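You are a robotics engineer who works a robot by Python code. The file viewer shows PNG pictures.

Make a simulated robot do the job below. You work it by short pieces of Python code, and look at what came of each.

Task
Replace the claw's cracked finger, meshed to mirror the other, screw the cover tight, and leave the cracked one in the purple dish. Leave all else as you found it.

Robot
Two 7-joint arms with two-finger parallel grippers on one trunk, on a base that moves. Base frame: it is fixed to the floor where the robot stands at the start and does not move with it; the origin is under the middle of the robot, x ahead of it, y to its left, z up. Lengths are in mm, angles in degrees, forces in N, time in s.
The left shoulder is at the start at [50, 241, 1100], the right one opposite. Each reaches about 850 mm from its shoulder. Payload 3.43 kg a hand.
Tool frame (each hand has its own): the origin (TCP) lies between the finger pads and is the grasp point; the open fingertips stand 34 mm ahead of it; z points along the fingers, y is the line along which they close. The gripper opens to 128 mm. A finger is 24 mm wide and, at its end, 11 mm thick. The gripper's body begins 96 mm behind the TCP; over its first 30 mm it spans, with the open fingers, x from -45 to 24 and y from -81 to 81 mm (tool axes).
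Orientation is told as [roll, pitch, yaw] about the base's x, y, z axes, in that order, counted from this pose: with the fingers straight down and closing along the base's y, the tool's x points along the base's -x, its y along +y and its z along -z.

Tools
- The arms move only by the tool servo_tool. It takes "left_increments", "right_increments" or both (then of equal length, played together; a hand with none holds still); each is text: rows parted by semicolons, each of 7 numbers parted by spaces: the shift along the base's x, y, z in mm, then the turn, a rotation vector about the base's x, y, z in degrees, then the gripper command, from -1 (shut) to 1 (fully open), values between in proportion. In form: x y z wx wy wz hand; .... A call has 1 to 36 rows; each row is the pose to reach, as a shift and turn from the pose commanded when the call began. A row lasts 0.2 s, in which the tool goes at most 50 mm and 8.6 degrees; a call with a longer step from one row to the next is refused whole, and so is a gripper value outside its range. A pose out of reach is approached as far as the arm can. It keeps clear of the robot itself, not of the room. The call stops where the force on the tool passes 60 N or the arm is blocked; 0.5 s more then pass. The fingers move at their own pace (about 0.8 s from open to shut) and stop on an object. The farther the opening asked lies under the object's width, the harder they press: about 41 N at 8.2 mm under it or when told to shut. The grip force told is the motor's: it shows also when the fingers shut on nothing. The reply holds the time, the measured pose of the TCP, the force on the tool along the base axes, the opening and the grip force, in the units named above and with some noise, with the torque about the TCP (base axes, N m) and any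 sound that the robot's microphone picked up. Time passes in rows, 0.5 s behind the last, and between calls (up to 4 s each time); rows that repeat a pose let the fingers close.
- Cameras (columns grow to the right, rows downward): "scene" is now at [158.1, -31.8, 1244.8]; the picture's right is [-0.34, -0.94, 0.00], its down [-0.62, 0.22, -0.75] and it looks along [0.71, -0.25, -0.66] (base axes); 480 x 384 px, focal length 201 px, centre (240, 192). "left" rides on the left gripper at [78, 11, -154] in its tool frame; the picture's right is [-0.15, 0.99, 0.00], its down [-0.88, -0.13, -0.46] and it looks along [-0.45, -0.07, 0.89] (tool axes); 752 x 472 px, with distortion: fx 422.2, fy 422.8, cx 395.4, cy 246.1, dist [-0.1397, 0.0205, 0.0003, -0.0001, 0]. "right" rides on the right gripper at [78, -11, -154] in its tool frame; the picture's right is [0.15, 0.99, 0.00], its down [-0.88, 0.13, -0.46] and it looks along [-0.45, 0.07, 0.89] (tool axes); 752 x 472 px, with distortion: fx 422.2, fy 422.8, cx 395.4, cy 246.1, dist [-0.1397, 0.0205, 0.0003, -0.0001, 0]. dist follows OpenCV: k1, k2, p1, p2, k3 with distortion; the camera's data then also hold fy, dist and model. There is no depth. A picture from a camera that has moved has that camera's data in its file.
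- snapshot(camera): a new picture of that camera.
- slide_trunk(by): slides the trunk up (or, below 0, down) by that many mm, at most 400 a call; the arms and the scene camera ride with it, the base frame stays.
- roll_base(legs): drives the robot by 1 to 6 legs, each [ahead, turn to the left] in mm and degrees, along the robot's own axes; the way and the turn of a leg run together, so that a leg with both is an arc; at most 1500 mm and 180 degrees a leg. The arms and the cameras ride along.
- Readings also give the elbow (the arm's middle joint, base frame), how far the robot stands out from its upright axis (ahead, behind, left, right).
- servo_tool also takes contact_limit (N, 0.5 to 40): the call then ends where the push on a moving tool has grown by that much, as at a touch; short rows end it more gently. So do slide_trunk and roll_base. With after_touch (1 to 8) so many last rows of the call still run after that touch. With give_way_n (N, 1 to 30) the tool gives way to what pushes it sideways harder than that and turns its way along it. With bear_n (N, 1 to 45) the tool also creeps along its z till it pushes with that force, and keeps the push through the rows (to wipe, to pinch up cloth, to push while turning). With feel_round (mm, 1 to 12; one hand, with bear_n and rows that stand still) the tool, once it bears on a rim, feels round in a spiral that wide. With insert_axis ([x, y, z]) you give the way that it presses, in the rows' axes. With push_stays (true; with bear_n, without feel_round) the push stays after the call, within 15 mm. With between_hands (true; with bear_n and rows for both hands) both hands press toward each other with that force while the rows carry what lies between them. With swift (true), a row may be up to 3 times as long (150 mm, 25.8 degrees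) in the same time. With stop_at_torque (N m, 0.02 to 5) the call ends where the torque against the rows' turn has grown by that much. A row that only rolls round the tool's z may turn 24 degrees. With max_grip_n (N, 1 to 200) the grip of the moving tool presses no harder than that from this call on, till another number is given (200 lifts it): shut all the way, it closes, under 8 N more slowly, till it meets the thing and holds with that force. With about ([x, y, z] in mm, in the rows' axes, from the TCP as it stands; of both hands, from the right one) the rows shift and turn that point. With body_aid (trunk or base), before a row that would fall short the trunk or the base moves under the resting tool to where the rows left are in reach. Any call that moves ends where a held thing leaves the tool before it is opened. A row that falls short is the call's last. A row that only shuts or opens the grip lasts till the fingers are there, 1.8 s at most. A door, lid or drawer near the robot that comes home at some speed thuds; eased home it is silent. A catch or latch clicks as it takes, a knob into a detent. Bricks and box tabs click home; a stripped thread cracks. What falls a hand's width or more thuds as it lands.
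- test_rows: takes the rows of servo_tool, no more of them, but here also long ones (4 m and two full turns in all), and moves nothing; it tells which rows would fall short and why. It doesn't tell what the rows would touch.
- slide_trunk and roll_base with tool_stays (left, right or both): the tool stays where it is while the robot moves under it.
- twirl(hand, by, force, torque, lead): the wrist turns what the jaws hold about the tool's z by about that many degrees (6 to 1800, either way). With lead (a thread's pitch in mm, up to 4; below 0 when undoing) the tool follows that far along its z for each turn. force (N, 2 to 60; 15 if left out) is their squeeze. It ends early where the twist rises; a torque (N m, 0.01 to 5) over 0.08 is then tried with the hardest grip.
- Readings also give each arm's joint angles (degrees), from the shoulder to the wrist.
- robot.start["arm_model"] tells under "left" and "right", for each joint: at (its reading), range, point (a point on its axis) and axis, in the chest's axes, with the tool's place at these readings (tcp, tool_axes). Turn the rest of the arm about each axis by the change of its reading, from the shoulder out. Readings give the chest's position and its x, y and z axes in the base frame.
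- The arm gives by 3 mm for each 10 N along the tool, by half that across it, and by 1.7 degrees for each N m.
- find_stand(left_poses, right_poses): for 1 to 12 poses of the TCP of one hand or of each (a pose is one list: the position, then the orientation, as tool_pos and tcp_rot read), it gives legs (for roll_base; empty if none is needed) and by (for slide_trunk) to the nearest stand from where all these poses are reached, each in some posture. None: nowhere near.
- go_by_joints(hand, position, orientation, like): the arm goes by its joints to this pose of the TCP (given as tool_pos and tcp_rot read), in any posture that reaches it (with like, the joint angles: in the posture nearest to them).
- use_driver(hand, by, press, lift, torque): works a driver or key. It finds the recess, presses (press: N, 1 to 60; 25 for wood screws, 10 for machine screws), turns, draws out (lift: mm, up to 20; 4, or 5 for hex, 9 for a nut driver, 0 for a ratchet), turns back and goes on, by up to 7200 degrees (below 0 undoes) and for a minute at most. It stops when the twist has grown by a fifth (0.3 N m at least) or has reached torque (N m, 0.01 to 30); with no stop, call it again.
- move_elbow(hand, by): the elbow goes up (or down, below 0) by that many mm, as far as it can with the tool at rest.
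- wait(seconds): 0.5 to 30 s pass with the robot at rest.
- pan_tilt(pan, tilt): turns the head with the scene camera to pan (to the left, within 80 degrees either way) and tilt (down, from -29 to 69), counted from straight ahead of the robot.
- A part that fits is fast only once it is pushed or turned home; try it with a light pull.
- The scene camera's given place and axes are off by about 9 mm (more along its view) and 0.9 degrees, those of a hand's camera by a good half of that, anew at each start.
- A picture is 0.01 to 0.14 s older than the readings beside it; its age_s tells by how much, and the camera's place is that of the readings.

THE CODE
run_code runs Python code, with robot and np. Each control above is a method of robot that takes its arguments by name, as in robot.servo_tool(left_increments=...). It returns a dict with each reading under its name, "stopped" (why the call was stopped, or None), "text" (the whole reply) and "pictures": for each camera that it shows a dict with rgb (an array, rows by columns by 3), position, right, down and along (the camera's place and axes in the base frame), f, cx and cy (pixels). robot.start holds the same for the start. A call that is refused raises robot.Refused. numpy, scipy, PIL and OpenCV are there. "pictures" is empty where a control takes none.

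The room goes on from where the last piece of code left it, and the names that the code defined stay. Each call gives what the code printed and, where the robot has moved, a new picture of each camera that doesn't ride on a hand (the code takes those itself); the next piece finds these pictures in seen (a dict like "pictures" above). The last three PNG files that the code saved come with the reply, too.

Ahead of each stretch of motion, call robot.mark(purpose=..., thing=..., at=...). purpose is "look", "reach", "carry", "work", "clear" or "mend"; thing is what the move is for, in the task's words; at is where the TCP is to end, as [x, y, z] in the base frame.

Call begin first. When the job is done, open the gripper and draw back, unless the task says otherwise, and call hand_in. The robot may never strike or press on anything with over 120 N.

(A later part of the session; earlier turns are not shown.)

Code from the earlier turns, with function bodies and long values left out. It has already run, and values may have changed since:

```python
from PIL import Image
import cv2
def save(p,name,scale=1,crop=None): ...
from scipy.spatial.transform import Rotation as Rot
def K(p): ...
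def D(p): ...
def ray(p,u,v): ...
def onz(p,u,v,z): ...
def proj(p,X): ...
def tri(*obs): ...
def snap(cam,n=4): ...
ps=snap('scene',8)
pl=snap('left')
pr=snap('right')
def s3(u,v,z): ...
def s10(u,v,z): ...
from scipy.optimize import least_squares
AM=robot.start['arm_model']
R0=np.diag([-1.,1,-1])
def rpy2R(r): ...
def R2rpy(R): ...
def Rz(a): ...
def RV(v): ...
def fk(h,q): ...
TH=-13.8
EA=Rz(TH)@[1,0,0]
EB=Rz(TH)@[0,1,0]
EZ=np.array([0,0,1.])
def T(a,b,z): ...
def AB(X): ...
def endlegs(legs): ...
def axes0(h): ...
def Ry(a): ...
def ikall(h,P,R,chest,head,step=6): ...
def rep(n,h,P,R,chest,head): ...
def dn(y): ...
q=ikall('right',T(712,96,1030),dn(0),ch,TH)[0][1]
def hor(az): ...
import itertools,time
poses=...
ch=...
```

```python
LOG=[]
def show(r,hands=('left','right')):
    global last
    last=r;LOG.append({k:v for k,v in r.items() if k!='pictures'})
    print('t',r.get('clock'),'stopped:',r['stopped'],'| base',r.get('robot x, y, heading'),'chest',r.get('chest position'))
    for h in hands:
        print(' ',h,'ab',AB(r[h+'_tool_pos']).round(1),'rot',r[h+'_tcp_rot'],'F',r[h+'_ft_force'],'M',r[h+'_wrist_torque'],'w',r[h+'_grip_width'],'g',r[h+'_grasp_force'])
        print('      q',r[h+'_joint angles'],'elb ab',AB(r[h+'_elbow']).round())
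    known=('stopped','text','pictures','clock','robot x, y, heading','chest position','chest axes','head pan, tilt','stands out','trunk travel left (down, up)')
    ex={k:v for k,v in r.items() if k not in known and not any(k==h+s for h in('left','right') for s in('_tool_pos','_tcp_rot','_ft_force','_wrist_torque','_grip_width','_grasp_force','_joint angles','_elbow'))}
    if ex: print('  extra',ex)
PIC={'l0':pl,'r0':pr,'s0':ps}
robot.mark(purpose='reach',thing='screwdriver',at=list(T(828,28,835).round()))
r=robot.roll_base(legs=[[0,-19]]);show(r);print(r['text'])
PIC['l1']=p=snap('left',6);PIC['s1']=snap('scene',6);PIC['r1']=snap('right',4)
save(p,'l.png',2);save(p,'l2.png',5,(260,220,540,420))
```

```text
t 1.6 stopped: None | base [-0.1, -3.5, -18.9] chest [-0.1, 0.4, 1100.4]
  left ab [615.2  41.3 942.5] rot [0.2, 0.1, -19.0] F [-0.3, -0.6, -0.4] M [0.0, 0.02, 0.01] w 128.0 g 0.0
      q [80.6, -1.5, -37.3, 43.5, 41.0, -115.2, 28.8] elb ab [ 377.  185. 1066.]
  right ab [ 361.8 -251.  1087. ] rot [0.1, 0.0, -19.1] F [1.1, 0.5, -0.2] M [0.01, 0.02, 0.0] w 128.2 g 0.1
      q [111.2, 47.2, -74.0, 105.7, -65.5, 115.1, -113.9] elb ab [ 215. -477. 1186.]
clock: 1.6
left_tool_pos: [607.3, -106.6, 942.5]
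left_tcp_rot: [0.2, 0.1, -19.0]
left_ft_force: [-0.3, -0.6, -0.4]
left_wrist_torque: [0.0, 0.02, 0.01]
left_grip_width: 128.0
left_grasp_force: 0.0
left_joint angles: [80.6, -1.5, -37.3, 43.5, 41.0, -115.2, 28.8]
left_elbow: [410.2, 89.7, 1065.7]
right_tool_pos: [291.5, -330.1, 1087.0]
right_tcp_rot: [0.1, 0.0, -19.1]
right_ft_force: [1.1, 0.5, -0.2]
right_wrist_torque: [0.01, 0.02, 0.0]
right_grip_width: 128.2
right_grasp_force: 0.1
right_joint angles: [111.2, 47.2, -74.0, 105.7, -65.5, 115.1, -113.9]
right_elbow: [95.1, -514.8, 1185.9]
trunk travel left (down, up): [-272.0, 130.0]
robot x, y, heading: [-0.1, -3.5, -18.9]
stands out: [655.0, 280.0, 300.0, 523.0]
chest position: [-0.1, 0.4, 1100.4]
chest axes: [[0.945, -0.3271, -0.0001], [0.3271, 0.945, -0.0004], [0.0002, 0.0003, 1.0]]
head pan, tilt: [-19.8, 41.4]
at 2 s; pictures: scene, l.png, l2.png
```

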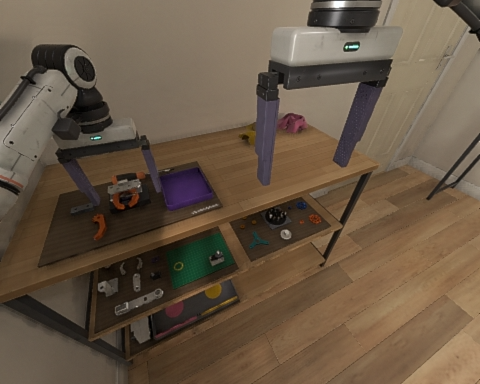

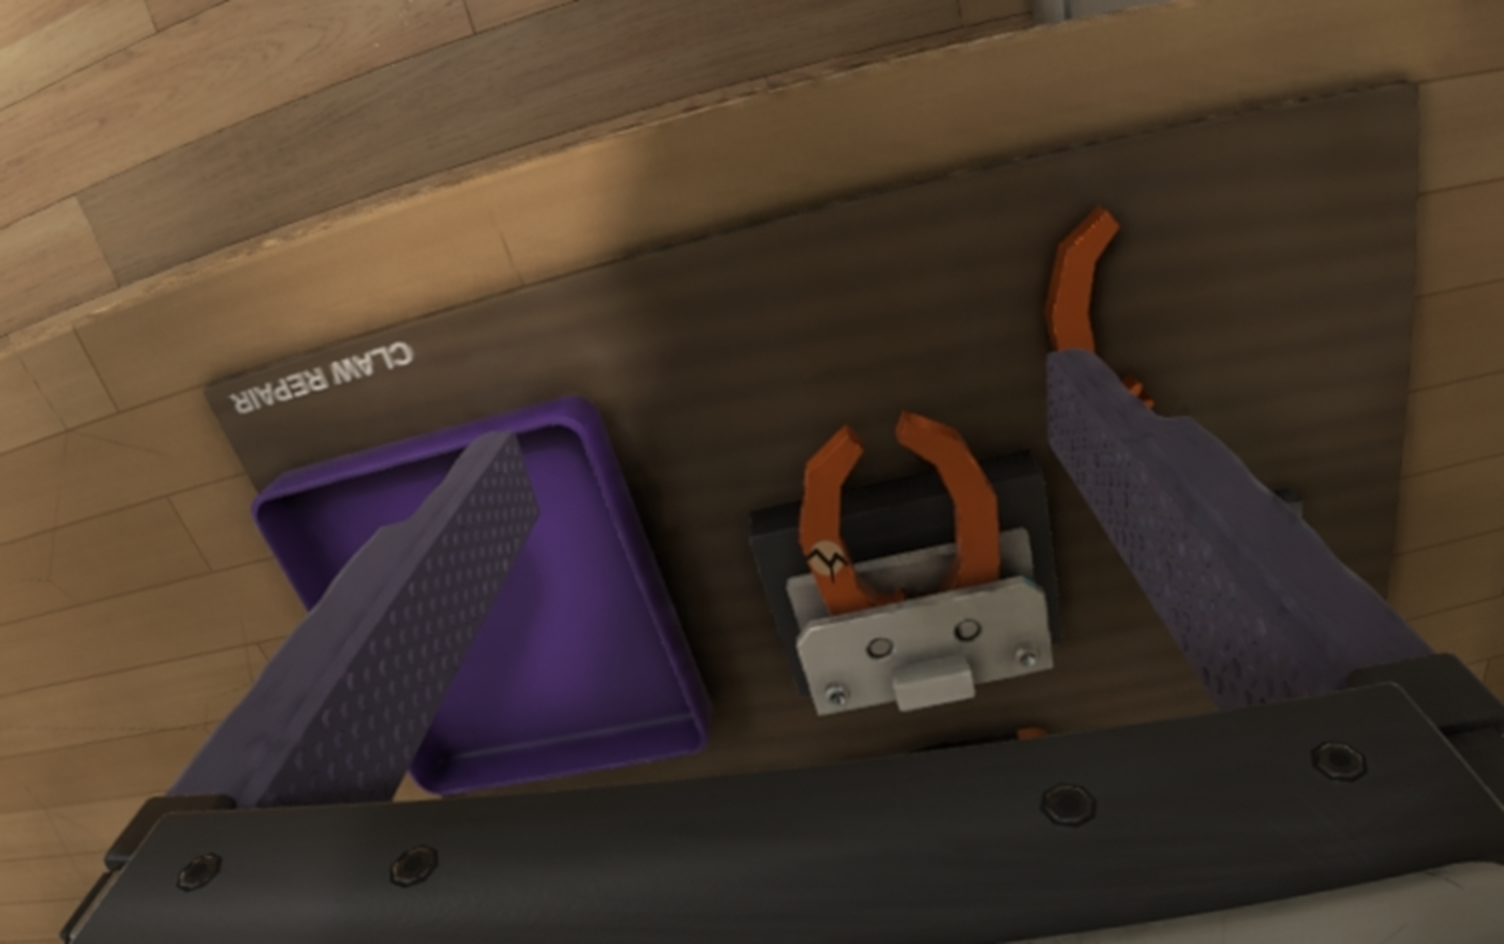

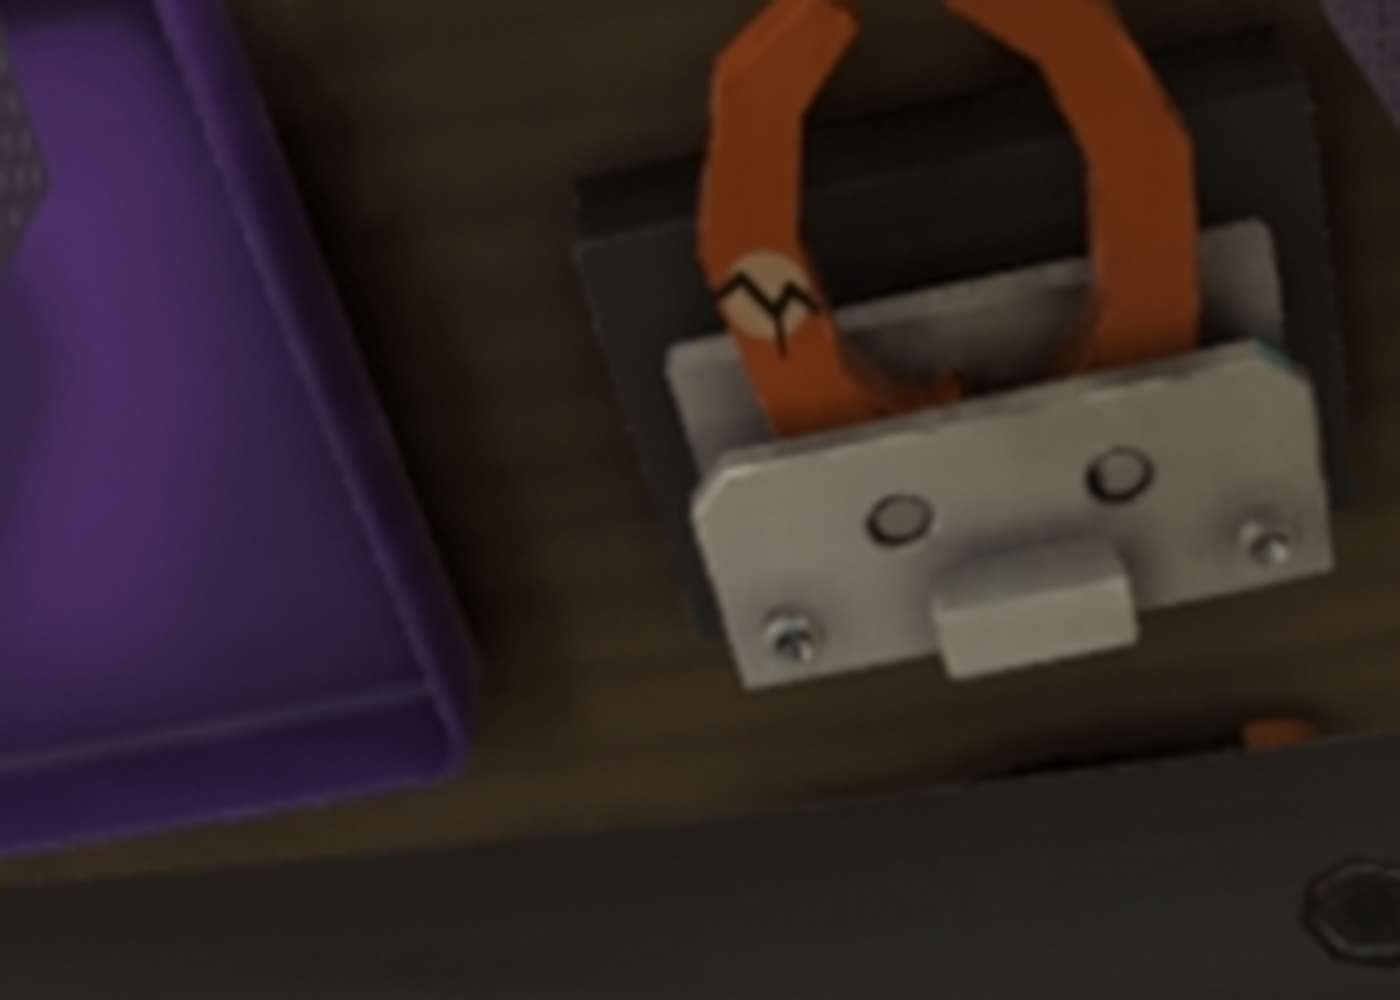

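```python
def simlegs(legs,x=0,y=0,h=-19.05):
    for d,t in legs:
        c=d*np.sinc(t/360)
        x+=c*np.cos(np.radians(h+t/2));y+=c*np.sin(np.radians(h+t/2));h+=t
    return np.r_[AB([x,y,0])[:2],h-TH]
f=lambda v:[[70,v[0]],[v[1],0],[70,v[2]]]
sol=least_squares(lambda v:simlegs(f(v))-[233,-80,6],[-20,100,30]).x
print(f(sol))
r=robot.slide_trunk(by=125);show(r)
PIC['l2']=p=snap('left',6);PIC['s2']=snap('scene',6);PIC['r2']=snap('right',4)
save(p,'l.png',2)
r=robot.roll_base(legs=np.round(f(sol),1).tolist());show(r)
PIC['l3']=p=snap('left',6);PIC['s3']=snap('scene',6);PIC['r3']=snap('right',6)
save(p,'l2.png',2);save(PIC['r3'],'r.png',2)
```

```text
[[70, np.float64(-21.18244482941256)], [np.float64(109.51602393464232), 0], [70, np.float64(32.43244482941238)]]
t 3.6 stopped: None | base [-0.1, -3.6, -18.9] chest [-0.7, 0.5, 1226.1]
  left ab [ 614.4   42.3 1066.1] rot [-0.1, 0.2, -19.1] F [0.0, -0.5, -0.1] M [-0.02, -0.02, 0.01] w 128.0 g 0.1
      q [80.4, -1.5, -37.3, 43.7, 40.9, -115.1, 28.9] elb ab [ 378.  190. 1189.]
  right ab [ 360.  -252.  1210.5] rot [0.1, 0.0, -19.1] F [-0.1, -0.1, 1.1] M [0.05, 0.02, 0.05] w 128.2 g 0.0
      q [111.2, 47.3, -74.2, 105.8, -65.5, 115.0, -113.9] elb ab [ 215. -477. 1312.]
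t 7.6 stopped: None | base [205.0, -133.5, -7.6] chest [207.4, -134.8, 1226.0]
  left ab [ 826.9   80.7 1069.4] rot [0.0, 0.1, -7.8] F [0.8, -0.3, -0.3] M [0.01, 0.01, -0.04] w 128.0 g 0.0
      q [80.4, -1.4, -37.1, 43.8, 40.9, -115.2, 28.8] elb ab [ 567.  176. 1192.]
  right ab [ 636.7 -257.  1210.5] rot [0.2, 0.0, -7.7] F [-0.7, -0.6, 0.2] M [0.01, -0.03, -0.02] w 128.2 g 0.1
      q [111.2, 47.2, -74.1, 105.7, -65.5, 115.1, -113.9] elb ab [ 538. -506. 1312.]
at 8 s; pictures: scene, l.png, l2.png, r.png
```

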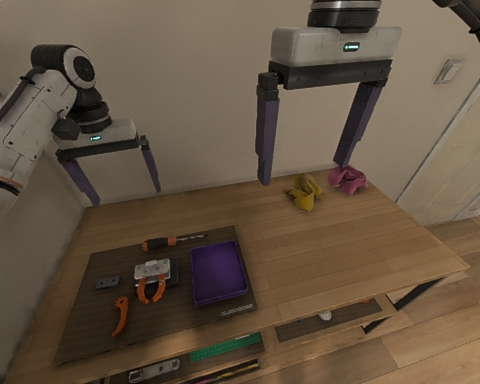

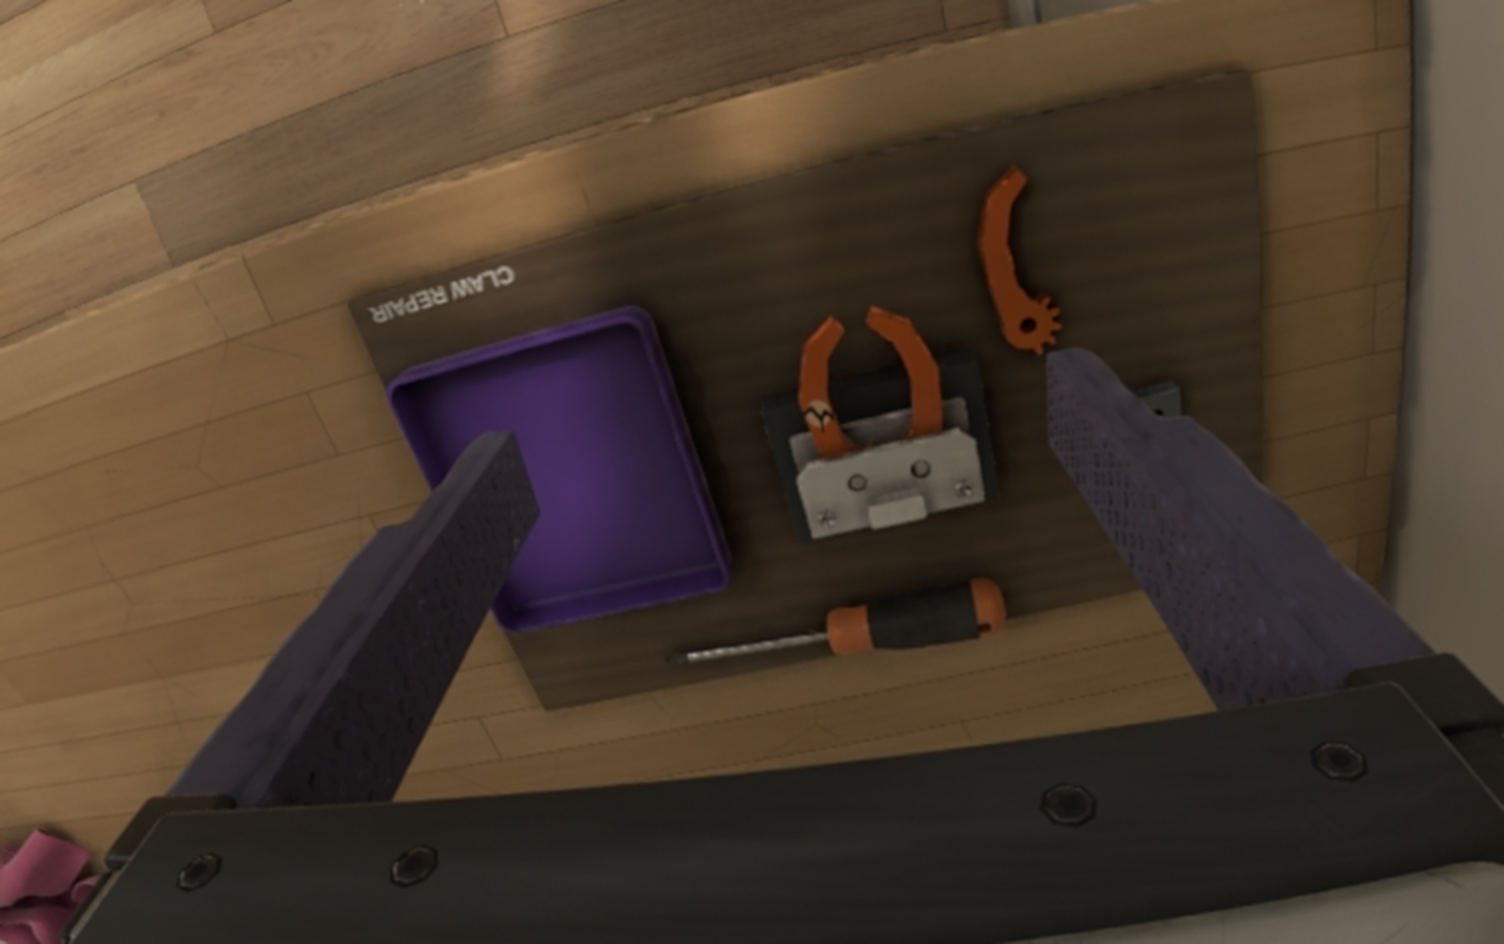

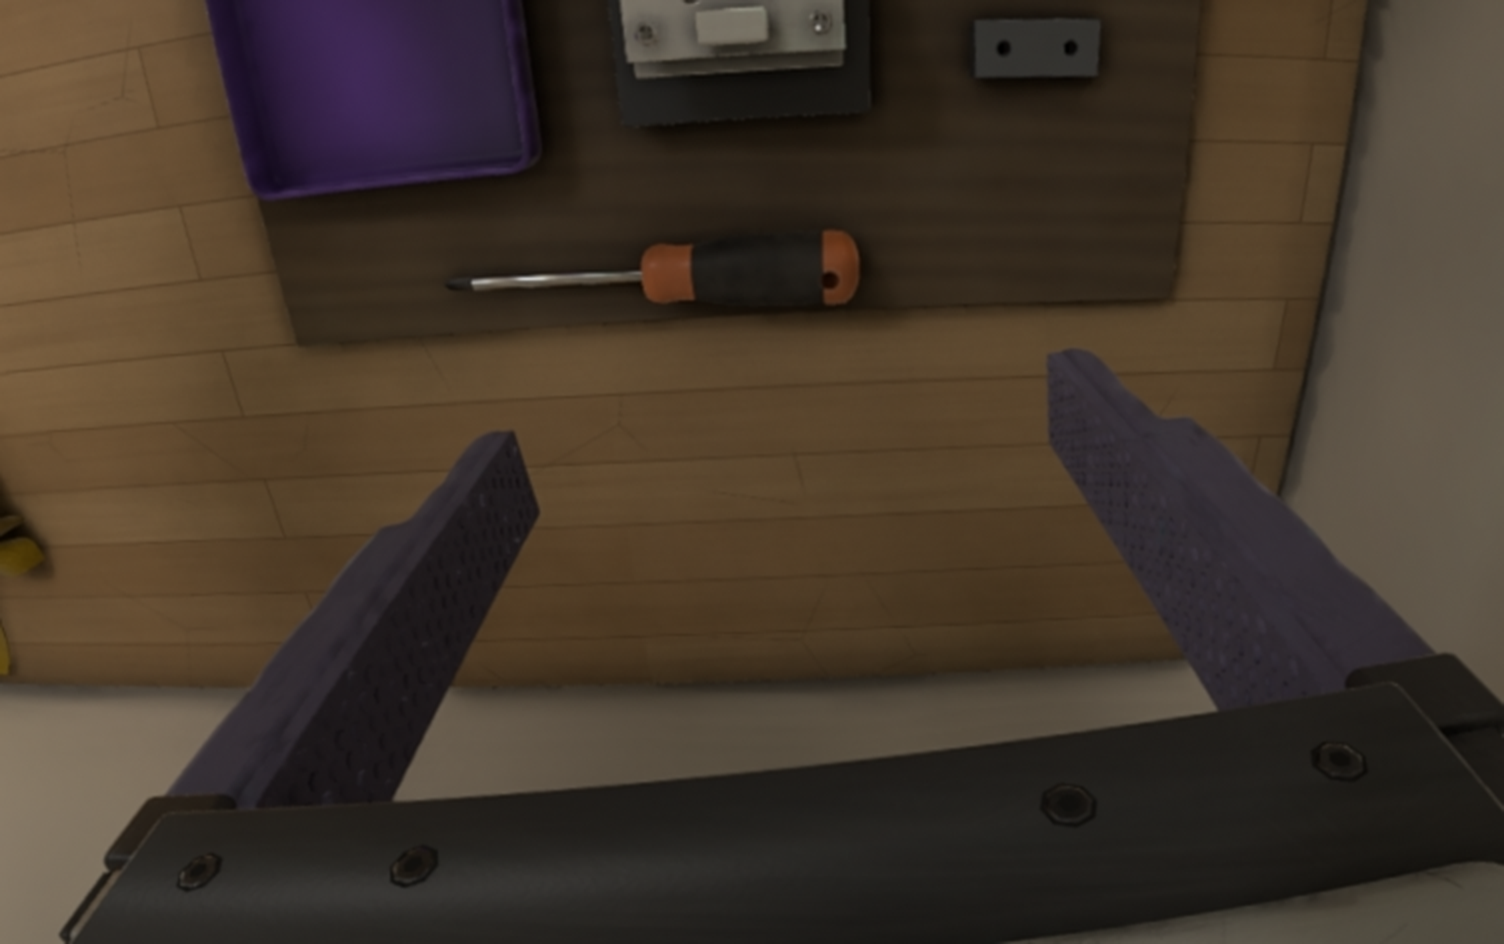

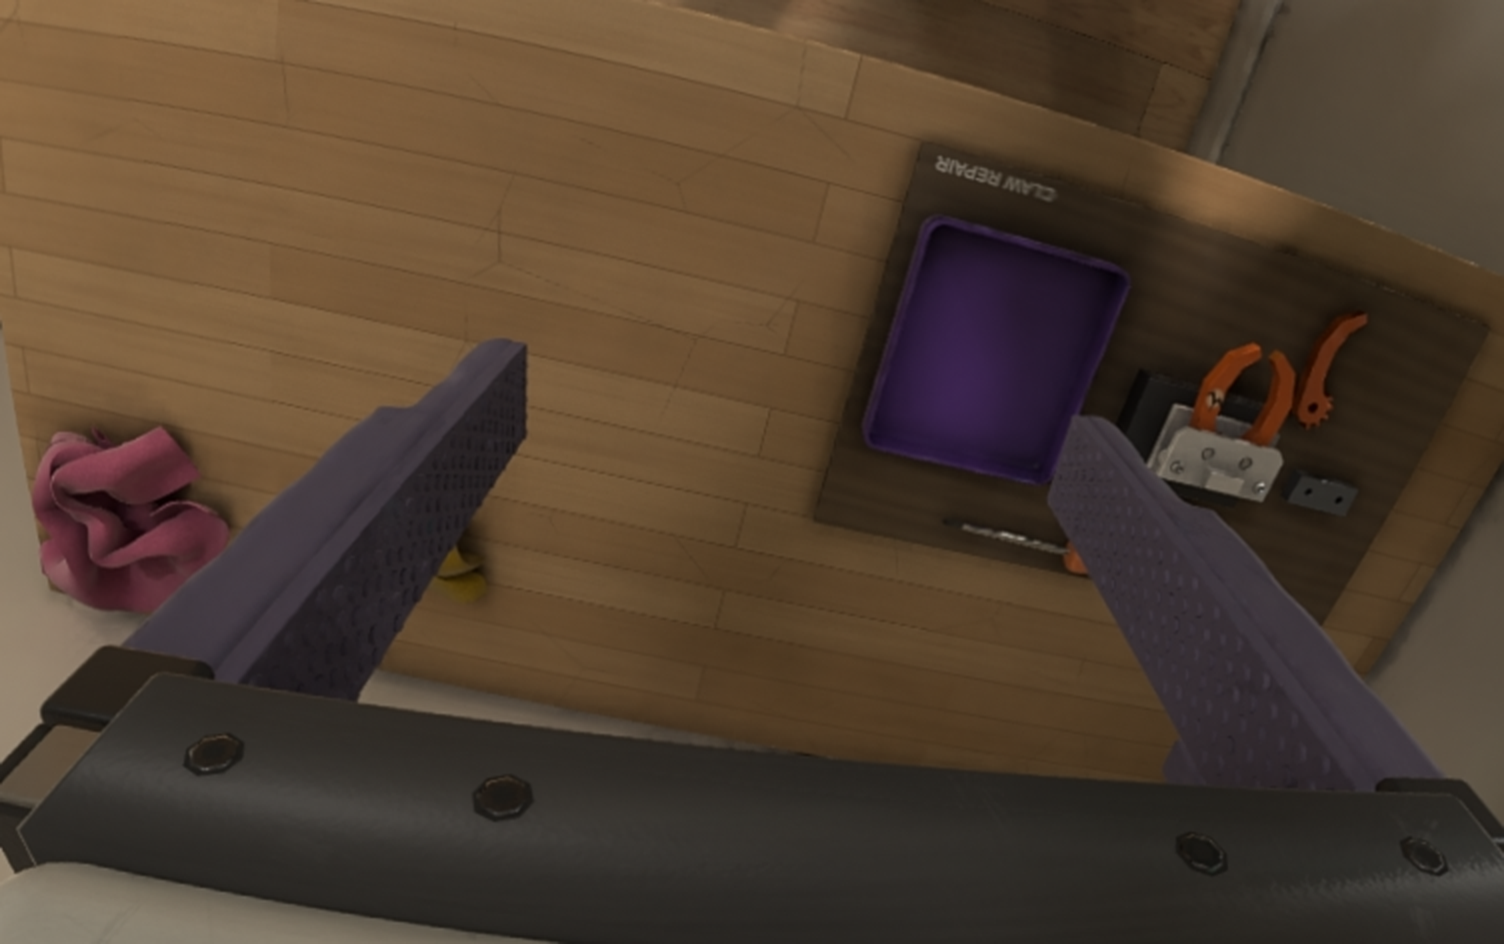

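```python
from PIL import ImageDraw
for i in range(3):
    q=robot.snapshot(camera='left')['pictures']['left'];print(q['position'],q['along']*100)
def zoom(p,box,sc,name=None,gain=1.6,marks=(),grid=10):
    x0,y0,x1,y1=box
    a=np.clip(255*(np.asarray(p['rgb'],float)/255*gain)**0.85,0,255).astype(np.float32)
    M=np.array([[sc,0,-x0*sc],[0,sc,-y0*sc]],float)
    b=cv2.warpAffine(a,M,(int((x1-x0)*sc),int((y1-y0)*sc)),flags=cv2.INTER_CUBIC)
    im=Image.fromarray(np.clip(b,0,255).astype(np.uint8));d=ImageDraw.Draw(im)
    if grid:
        for x in range(int(np.ceil(x0/grid))*grid,int(x1),grid): d.line([((x-x0)*sc,0),((x-x0)*sc,6)],fill='yellow');d.text(((x-x0)*sc+2,6),str(x),fill='yellow')
        for y in range(int(np.ceil(y0/grid))*grid,int(y1),grid): d.line([(0,(y-y0)*sc),(6,(y-y0)*sc)],fill='yellow');d.text((8,(y-y0)*sc-5),str(y),fill='yellow')
    for u,v in marks:
        X,Y=(u-x0)*sc,(v-y0)*sc;d.line([(X-4,Y),(X+4,Y)],fill='lime');d.line([(X,Y-4),(X,Y+4)],fill='lime')
    if name: im.save(name)
    return im
def mont(ims,cols,name):
    w=max(i.width for i in ims);h=max(i.height for i in ims);M=Image.new('RGB',(w*cols,h*((len(ims)+cols-1)//cols)))
    for k,i in enumerate(ims): M.paste(i,(k%cols*w,k//cols*h))
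    M.save(name)
raw={'l0':dict(nhole=(533,575),restR=(613.5,705),restL=(681.5,710),mFL=(875,358),crack=(215,625),tip=(124,778)),
'l1':dict(pinR=(879.6,648),pinL=(968,630),scrR=(837.6,696),scrL=(1028,658),crack=(827,558),mFL=(1418,83),mFR=(206,387),cBR=(818,716),cBL=(1053.6,667)),
'l2':dict(pinR=(857,482),pinL=(921,469),scrR=(827,518),scrL=(965,489),crack=(819,414),mFL=(1252,71),mFR=(349,300),mBR=(546,710),cBR=(813,538),cBL=(985,501),nhole=(1028,325),tip=(666,659)),
'l3':dict(scrR=(645,33),scrL=(820,22),restR=(1003,48),restL=(1071,47),mBR=(299,346),mBL=(1173,300),cBR=(627,63),cBL=(845,49),tip=(445,285)),
'r3':dict(pinR=(1208,454),pinL=(1245,464),scrR=(1177,467),scrL=(1260,488),crack=(1215,400),nhole=(1314,408),restR=(1308,492),restL=(1338,500),mFR=(921,142),mBR=(814,520),tip=(942,521),mFL=(1489,323)),
'r0':dict(nhole=(1021,744),mFR=(583,456))}
OBS={k:{n:(u/2-.25,v/2-.25) for n,(u,v) in d.items()} for k,d in raw.items()}
def chk(keys,name='m.png',R=10,sc=8,cols=9):
    ims=[]
    for k in keys:
        for n,(u,v) in OBS[k].items():
            im=zoom(PIC[k],(u-R,v-R,u+R,v+R),sc,marks=[(u,v)],grid=0);ImageDraw.Draw(im).text((2,2),k+' '+n,fill='yellow');ims.append(im)
    mont(ims,cols,name)
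chk(OBS)
mont([zoom(PIC['l3'],(220,200,290,280),8),zoom(PIC['l3'],(505,160,575,240),8),zoom(PIC['r3'],(215,155,285,235),8),zoom(PIC['r2'],(505,195,575,275),8)],2,'f.png')
zoom(PIC['l3'],(210,0,450,170),6,'d.png')
```

```text
[ 747.4  -97.5 1220.1] [ 43.91 -12.7  -88.94]
[ 747.4  -97.5 1220.1] [ 43.91 -12.7  -88.94]
[ 747.4  -97.5 1220.1] [ 43.91 -12.7  -88.94]
at 8 s; pictures: m.png, f.png, d.png
```

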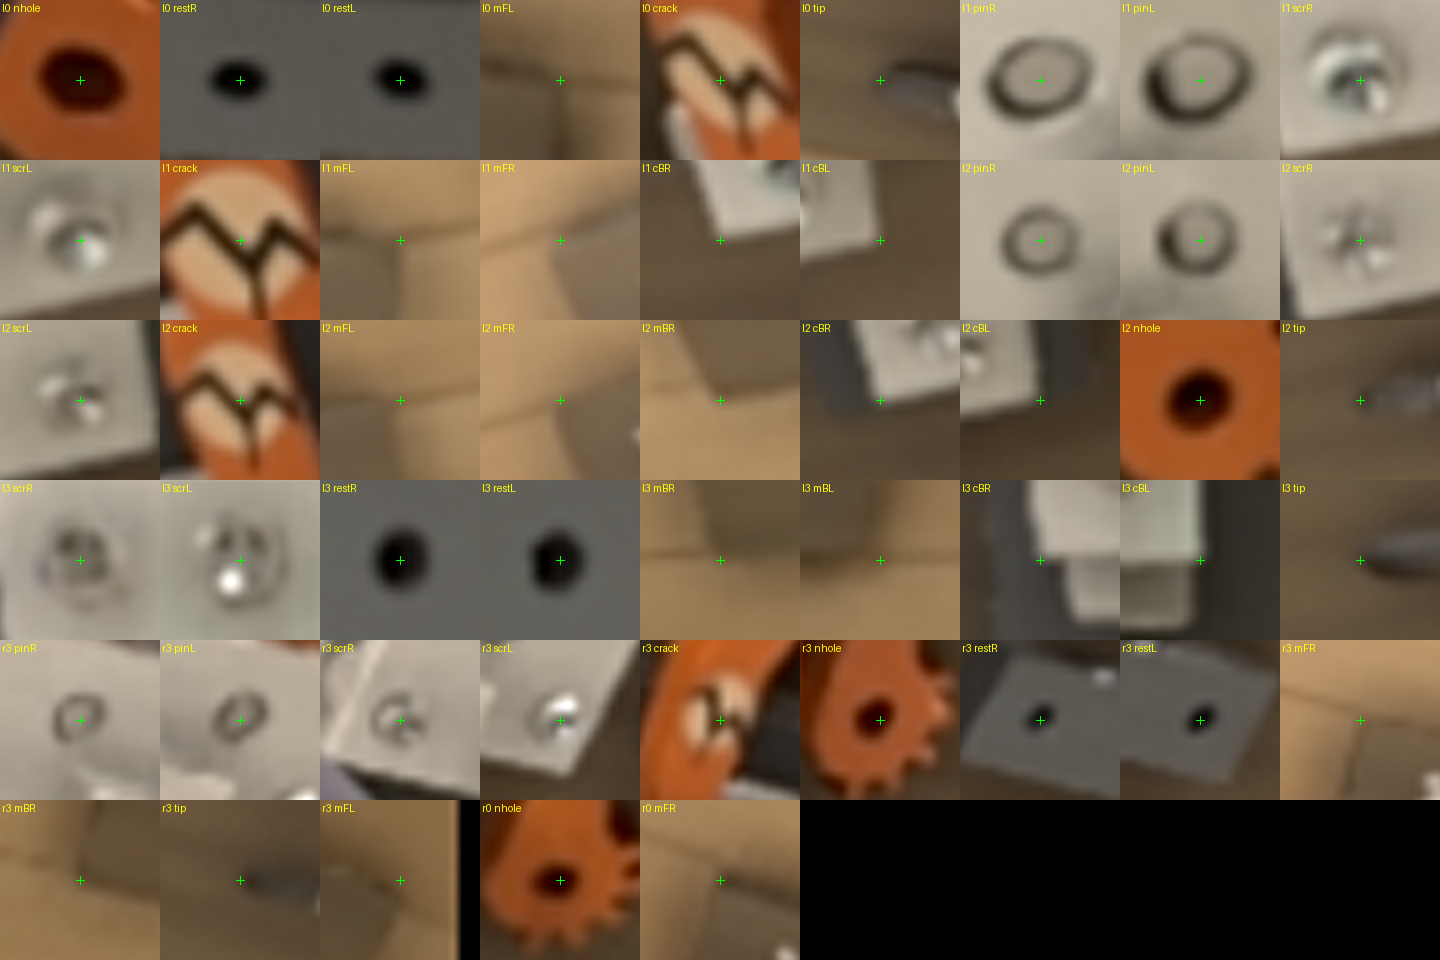

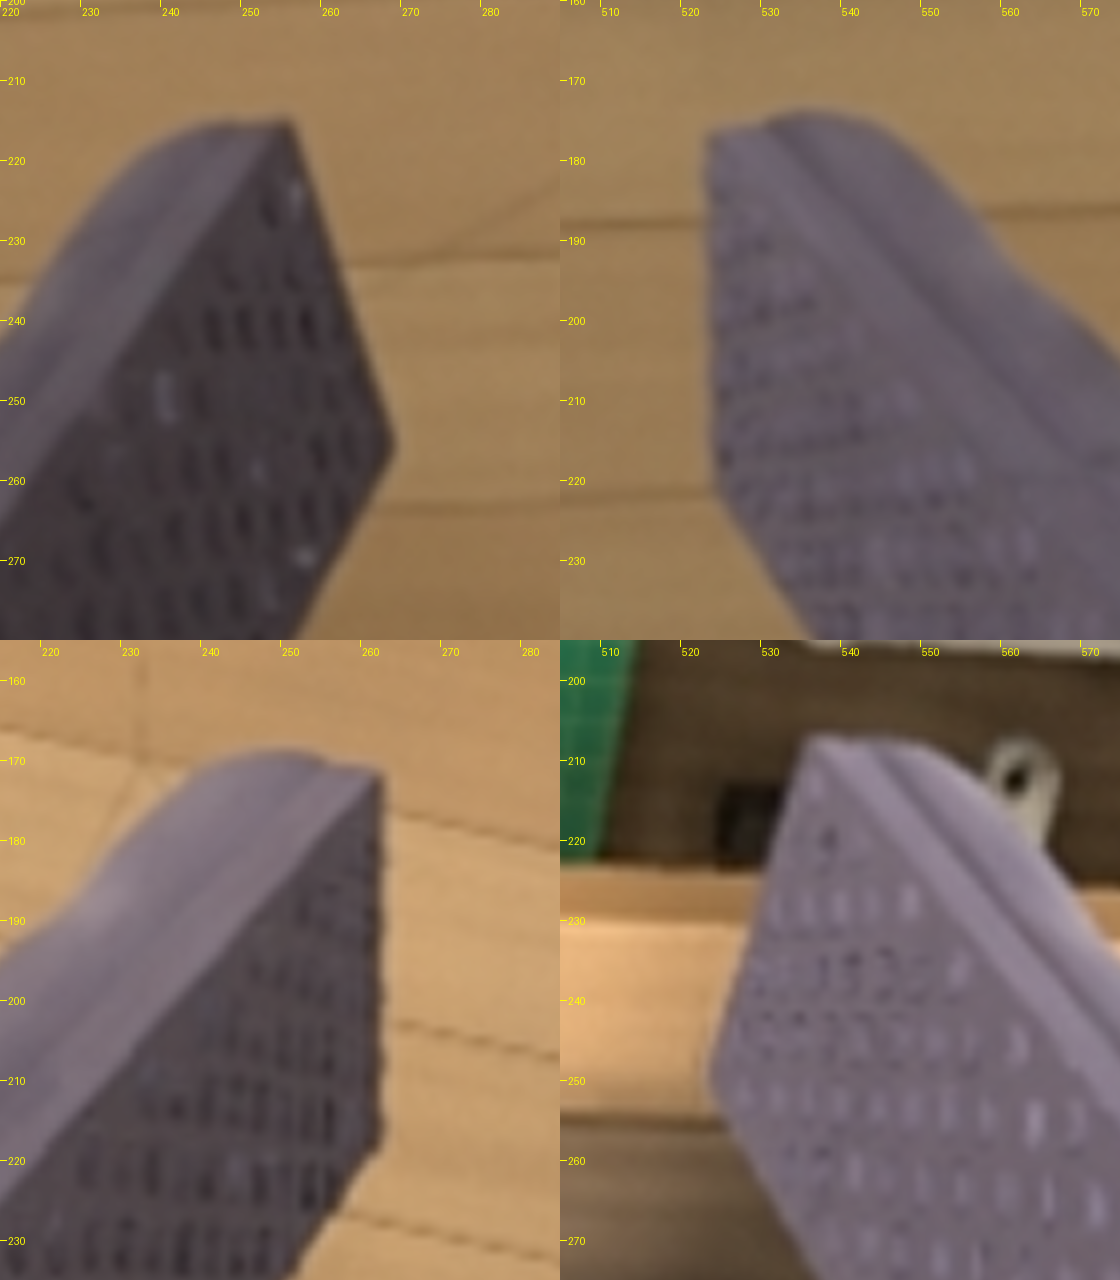

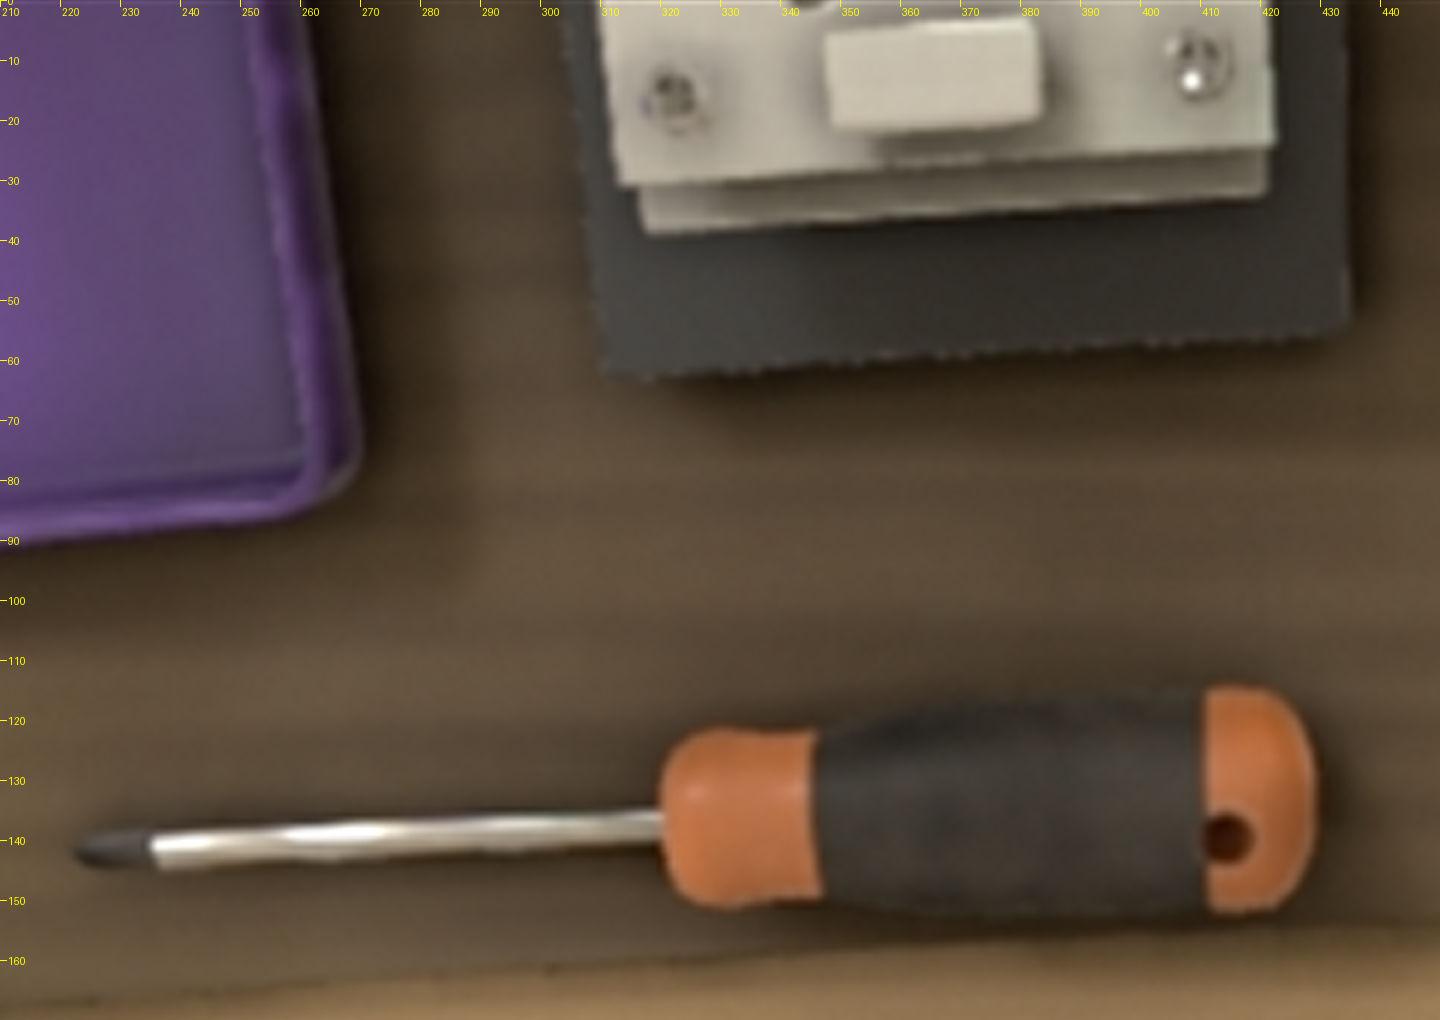

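```python
def camR(p):
    M=np.stack([p['right'],p['down'],p['along']],1);U,_,V=np.linalg.svd(M);return U@V
for h,c in(('left','l'),('right','r')):
    for i,rd in enumerate([robot.start]+LOG):
        p=PIC[c+str(i)];Rt=rpy2R(rd[h+'_tcp_rot'])
        print(h,Rt.T@(p['position']-rd[h+'_tool_pos']),Rot.from_matrix(Rt.T@camR(p)).as_rotvec(degrees=True))
```

```text
left [  77.27   10.07 -154.45] [-19.99 -23.39  96.31]
left [  78.25   13.24 -152.62] [-19.97 -23.33  96.37]
left [  79.01    9.39 -152.84] [-20.16 -23.13  96.44]
left [  77.37   11.04 -150.57] [-20.24 -23.35  96.38]
right [  76.95  -11.   -153.55] [-22.27 -19.25  79.96]
right [  78.45  -11.87 -153.62] [-22.36 -19.32  79.89]
right [  75.64  -11.43 -152.72] [-22.32 -19.27  79.95]
right [  77.97  -10.91 -154.24] [-22.26 -19.36  79.96]
at 8 s; pictures: none, as the robot has not moved
```

```python
for i in range(2):
    r=robot.wait(seconds=0.5);show(r)
    for h in('left','right'):
        p=robot.snapshot(camera=h)['pictures'][h];Rt=rpy2R(r[h+'_tcp_rot'])
        print(h,p['position'],Rt.T@(p['position']-r[h+'_tool_pos']),Rot.from_matrix(Rt.T@camR(p)).as_rotvec(degrees=True))
NOM={'l':(np.array([77.6,11,-154.]),RV([-20.03,-23.33,96.36])),'r':(np.array([77.6,-11,-154.]),RV([-22.3,-19.3,79.94]))}
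FING={'l':[((1,-1),(256.3,214.6)),((-1,-1),(269.8,255.7)),((1,1),(522.8,176.3)),((-1,1),(524.0,220.8))],
      'r':[((1,-1),(263.0,171.3)),((-1,-1),(262.8,217.8)),((1,1),(535.8,206.6)),((-1,1),(523.2,250.2))]}
CAL={c:np.zeros(6) for c in 'lrs'};PT={};DP={}
WT=dict(tip=1.5,mFL=1,mFR=1,mBL=1,mBR=1,scrL=.7,scrR=.7)
def corr(p,c,cal=None,dp=None):
    cal=CAL[c] if cal is None else cal
    R=camR(p);pos=p['position']+R@cal[:3];R=R@RV(cal[3:])
    if dp is not None: pos=pos+dp[:3];R=RV(dp[3:])@R
    q=dict(p);q.update(position=pos,right=R[:,0],down=R[:,1],along=R[:,2]);return q
def C(k): return corr(PIC[k],k[0],None,DP.get(k))
def toolcam(c,cal=None):
    p=dict(PIC[c+'0']);p.update(position=NOM[c][0],right=NOM[c][1][:,0],down=NOM[c][1][:,1],along=NOM[c][1][:,2]);return corr(p,c,cal)
SAMEZ=[('mFL','mFR','mBR','mBL'),('pinL','pinR','cBR','cBL'),('scrL','scrR'),('restL','restR')]
def BA(verbose=True):
    keys=list(OBS);names=sorted({n for k in keys for n in OBS[k]})
    names=[n for n in names if sum(n in OBS[k] for k in keys)>1]
    X0=[tri(*[(C(k),*OBS[k][n]) for k in keys if n in OBS[k]])[0] for n in names]
    nk=len(keys)
    def un(v): return dict(zip('lrs',v[:18].reshape(3,6))),dict(zip(keys,v[19:19+6*nk].reshape(-1,6))),dict(zip(names,v[19+6*nk:].reshape(-1,3)))
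    def res(v,rep=False):
        cal,dp,X=un(v);o=[cal['l']/[3,3,3,.35,.35,.35],cal['r']/[3,3,3,.35,.35,.35],cal['s']/[5,5,8,.6,.6,.6],[(v[18]-12)/1]]
        for k in keys:
            o.append(dp[k]/[.5,.5,.5,.07,.07,.07]);ns=[n for n in OBS[k] if n in X]
            if not ns: continue
            e=np.atleast_2d(proj(corr(PIC[k],k[0],cal[k[0]],dp[k]),[X[n] for n in ns]))-[OBS[k][n] for n in ns]
            if rep: print(k,dp[k],'rms',np.sqrt((e**2).mean()).round(2),{n:x.round(1).tolist() for n,x in zip(ns,e) if abs(x).max()>1})
            o.append((e/np.array([WT.get(n,.4) for n in ns])[:,None]).ravel())
        for c in 'lr':
            e=proj(toolcam(c,cal[c]),[(s[0]*v[18],s[1]*64,34) for s,_ in FING[c]])-[u for _,u in FING[c]];o.append(e.ravel()/.6)
            if rep: print('fing',c,e.ravel())
        for g in SAMEZ:
            z=np.array([X[n][2] for n in g if n in X])
            if len(z)>1:o.append((z-z.mean())/.3)
        return np.concatenate(o)
    s=least_squares(res,np.r_[CAL['l'],CAL['r'],CAL['s'],12,np.zeros(6*nk),np.ravel(X0)],loss='soft_l1',f_scale=2,max_nfev=25)
    cal,dp,X=un(s.x);CAL.update(cal);DP.update(dp);PT.update(X)
    sd=np.sqrt(np.diag(np.linalg.inv(s.jac.T@s.jac)));sc,_,sX=un(sd)
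    if verbose:
        res(s.x,True);print(cal,sc,'halfw',s.x[18])
        for n in names: print(n,AB(X[n]),sX[n])
BA()
```

```text
t 8.1 stopped: None | base [205.1, -133.5, -7.6] chest [207.9, -134.4, 1226.0]
  left ab [ 828.1   81.9 1068.5] rot [0.0, 0.1, -7.8] F [-0.6, 0.6, 0.4] M [-0.01, -0.01, -0.01] w 128.0 g 0.0
      q [80.4, -1.4, -37.2, 43.8, 40.9, -115.3, 28.8] elb ab [ 567.  176. 1192.]
  right ab [ 636.9 -255.9 1210.5] rot [0.2, 0.0, -7.7] F [0.3, 0.2, 0.9] M [0.0, -0.03, 0.05] w 128.2 g 0.0
      q [111.2, 47.2, -74.1, 105.7, -65.5, 115.1, -113.9] elb ab [ 538. -506. 1312.]
  extra {'left_mean force': [-0.29, 0.06, -0.02], 'right_mean force': [0.13, -0.13, -0.52]}
left [ 747.4  -96.2 1220.3] [  78.82   11.24 -151.66] [-20.06 -23.26  96.32]
right [ 479.7 -402.2 1365.3] [  76.86  -11.67 -154.84] [-22.23 -19.35  79.93]
t 8.6 stopped: None | base [205.2, -133.5, -7.6] chest [207.9, -134.4, 1226.0]
  left ab [ 828.1   81.9 1068.5] rot [0.0, 0.1, -7.8] F [-0.2, -0.2, 0.3] M [0.03, 0.01, -0.02] w 128.0 g 0.2
      q [80.4, -1.4, -37.2, 43.8, 40.9, -115.3, 28.8] elb ab [ 567.  176. 1192.]
  right ab [ 636.9 -255.9 1210.6] rot [0.2, 0.0, -7.7] F [-0.1, 0.1, 0.1] M [0.03, -0.01, -0.04] w 128.2 g 0.0
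      q [111.2, 47.2, -74.1, 105.7, -65.5, 115.1, -113.9] elb ab [ 538. -506. 1312.]
  extra {'left_mean force': [-0.19, -0.3, 0.06], 'right_mean force': [0.01, -0.37, 0.09]}
left [ 747.4  -96.2 1220.3] [  78.82   11.24 -151.66] [-20.06 -23.27  96.32]
right [ 479.8 -402.2 1365.4] [  76.76  -11.65 -154.84] [-22.23 -19.35  79.93]
l0 [-0.09  0.36 -0.19  0.06  0.01 -0.02] rms 0.41 {'mFL': [1.1, 0.6]}
l1 [-0.22 -0.56 -0.07 -0.06  0.04 -0.02] rms 0.41 {}
l2 [ 0.86 -0.06  0.28 -0.04 -0.12  0.06] rms 0.43 {'mFL': [-1.3, -0.0], 'mFR': [0.0, 1.2]}
l3 [-0.37  0.11  0.01  0.    0.04 -0.02] rms 0.21 {}
r3 [ 0.03  0.03 -0.01  0.01 -0.01 -0.01] rms 0.57 {'mFL': [0.2, 2.3]}
r0 [-0.03  0.08 -0.01  0.02  0.    0.  ] rms 0.22 {}
fing l [ 0.14 -0.32 -0.1   0.02  0.14 -0.21 -0.17  0.36]
fing r [-0.03  0.09  0.   -0.02  0.13  0.33 -0.23 -0.44]
{'l': array([ 3.1 , -3.42,  0.71, -0.32, -0.02,  0.21]), 'r': array([-2.5 , -0.54,  5.27, -0.2 ,  0.09,  0.62]), 's': array([-0.,  0., -0.,  0.,  0.,  0.])} {'l': array([0.63, 0.71, 0.47, 0.2 , 0.16, 0.08]), 'r': array([0.5 , 0.53, 0.45, 0.14, 0.12, 0.1 ]), 's': array([5. , 5. , 8. , 0.6, 0.6, 0.6])} halfw 11.567435057522468
cBL [739.59 108.5  864.84] [0.81 0.5  0.93]
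cBR [740.05  24.23 864.9 ] [0.81 0.55 0.92]
crack [679.45  41.23 860.59] [0.66 0.5  0.95]
mBR [ 861.62 -182.1   800.92] [1.47 1.31 1.32]
mFL [580.   275.98 800.96] [0.9  1.04 1.32]
mFR [ 582.37 -183.9   800.87] [0.94 0.99 1.31]
nhole [676.09 150.03 814.6 ] [0.81 0.57 1.13]
pinL [715.73  81.44 864.9 ] [0.77 0.5  0.93]
pinR [715.44  51.16 865.  ] [0.75 0.51 0.93]
restL [739.64 211.43 815.28] [0.96 0.66 1.1 ]
restR [739.91 181.37 815.22] [0.94 0.63 1.09]
scrL [729.59  99.42 868.21] [0.85 0.55 1.02]
scrR [729.63  33.17 868.13] [0.84 0.58 1.02]
tip [834.44 -89.06 808.69] [1.57 1.53 2.26]
at 9 s; pictures: scene
```

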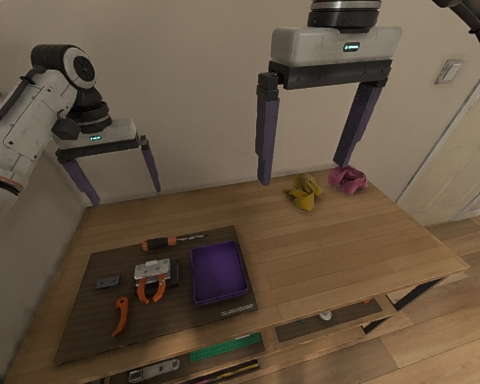

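```python
p=snap('left',6)
g=lambda p:cv2.cvtColor(p['rgb'].astype(np.float32),cv2.COLOR_RGB2GRAY)
print(cv2.phaseCorrelate(g(PIC['l3'])[0:170,200:600],g(p)[0:170,200:600]), PIC['l3']['position'],p['position'])
p2=snap('right',6)
print(cv2.phaseCorrelate(g(PIC['r3'])[50:200,400:700],g(p2)[50:200,400:700]), PIC['r3']['position'],p2['position'])
def fkw(rd,h):
    P,R,_=fk(h,rd[h+'_joint angles']);A=np.array(rd['chest axes']).T;return A@P+rd['chest position'],A@R
for h,c in(('left','l'),('right','r')):
    for i,rd in enumerate(([robot.start]+LOG)[:4]):
        q=PIC[c+str(i)];Rt=camR(q)@NOM[c][1].T
        print(h,'read',AB(rd[h+'_tool_pos']),'cam',AB(q['position']-Rt@NOM[c][0]),'fk',AB(fkw(rd,h)[0]))
c=C('l3')
for n,uv,z in(('butt',(429.5,132.8),817),('front',(320,136.8),812.5),('e1',(400,115.3),816),('e2',(400,152),816),('n1',(331,121.5),813),('n2',(331,151),813),('neck',(346,135.7),813.5)): print(n,AB(onz(c,*uv,z)))
print(AB(tri((c,429.5,132.8),(C('l2'),502.5,301.5))[0]),AB(tri((c,320,136.8),(C('l2'),413.8,317.6))[0]),AB(tri((c,414.3,139.7),(C('l2'),492,313.7))[0]))
print('tab',AB(tri((c,349,21.7),(C('l1'),260+951/5-.4,220+680/5-.4),(C('l2'),435.6,264.3))[0]),AB(tri((c,384,19.7),(C('l1'),260+1138/5-.4,220+640/5-.4))[0]),AB(tri((c,347.3,5.5),(C('l1'),260+934/5-.4,220+612/5-.4))[0]))
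zoom(PIC['l2'],(320,230,520,350),7,'d.png');zoom(PIC['s3'],(85,225,225,345),9,'s.png');zoom(PIC['r3'],(545,150,700,270),8,'r.png')
```

```text
((-1.0044001401651599, -0.24042414371938037), 0.7913451059129503) [ 747.4  -97.5 1220.1] [ 747.4  -96.2 1220.3]
((-0.2427345405147605, -0.3749191389458275), 0.9295282385932074) [ 478.2 -402.4 1364.7] [ 479.8 -402.2 1365.4]
left read [566.37 241.37 941.8 ] cam [566.99 240.41 942.27] fk [566.12 240.63 942.87]
left read [615.2   41.34 942.5 ] cam [614.64  43.54 941.08] fk [613.98  42.71 942.77]
left read [ 614.45   42.29 1066.1 ] cam [ 612.84   41.38 1064.86] fk [ 613.37   42.   1067.25]
left read [ 826.93   80.68 1069.4 ] cam [ 827.52   81.07 1066.15] fk [ 827.64   80.82 1068.21]
right read [ 423.17 -120.54 1086.8 ] cam [ 423.67 -120.4  1086.29] fk [ 423.09 -120.25 1086.21]
right read [ 361.83 -251.04 1087.  ] cam [ 361.04 -251.72 1086.69] fk [ 360.78 -251.44 1086.26]
right read [ 360.  -252.  1210.5] cam [ 361.9  -252.52 1209.21] fk [ 359.88 -252.   1210.74]
right read [ 636.69 -257.05 1210.5 ] cam [ 636.38 -257.19 1210.75] fk [ 636.91 -257.78 1211.33]
butt [835.04 115.96 817.  ]
front [834.62  10.71 812.5 ]
e1 [817.56  88.69 816.  ]
e2 [852.73  87.21 816.  ]
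n1 [820.49  23.01 813.  ]
n2 [849.08  19.97 813.  ]
neck [834.79  36.1  813.5 ]
[833.93 116.16 821.74] [833.24  12.23 818.58] [836.43 100.89 836.47]
tab [735.37  53.39 875.89] [735.41  79.41 875.32] [723.91  53.24 874.94]
at 9 s; pictures: d.png, s.png, r.png
```

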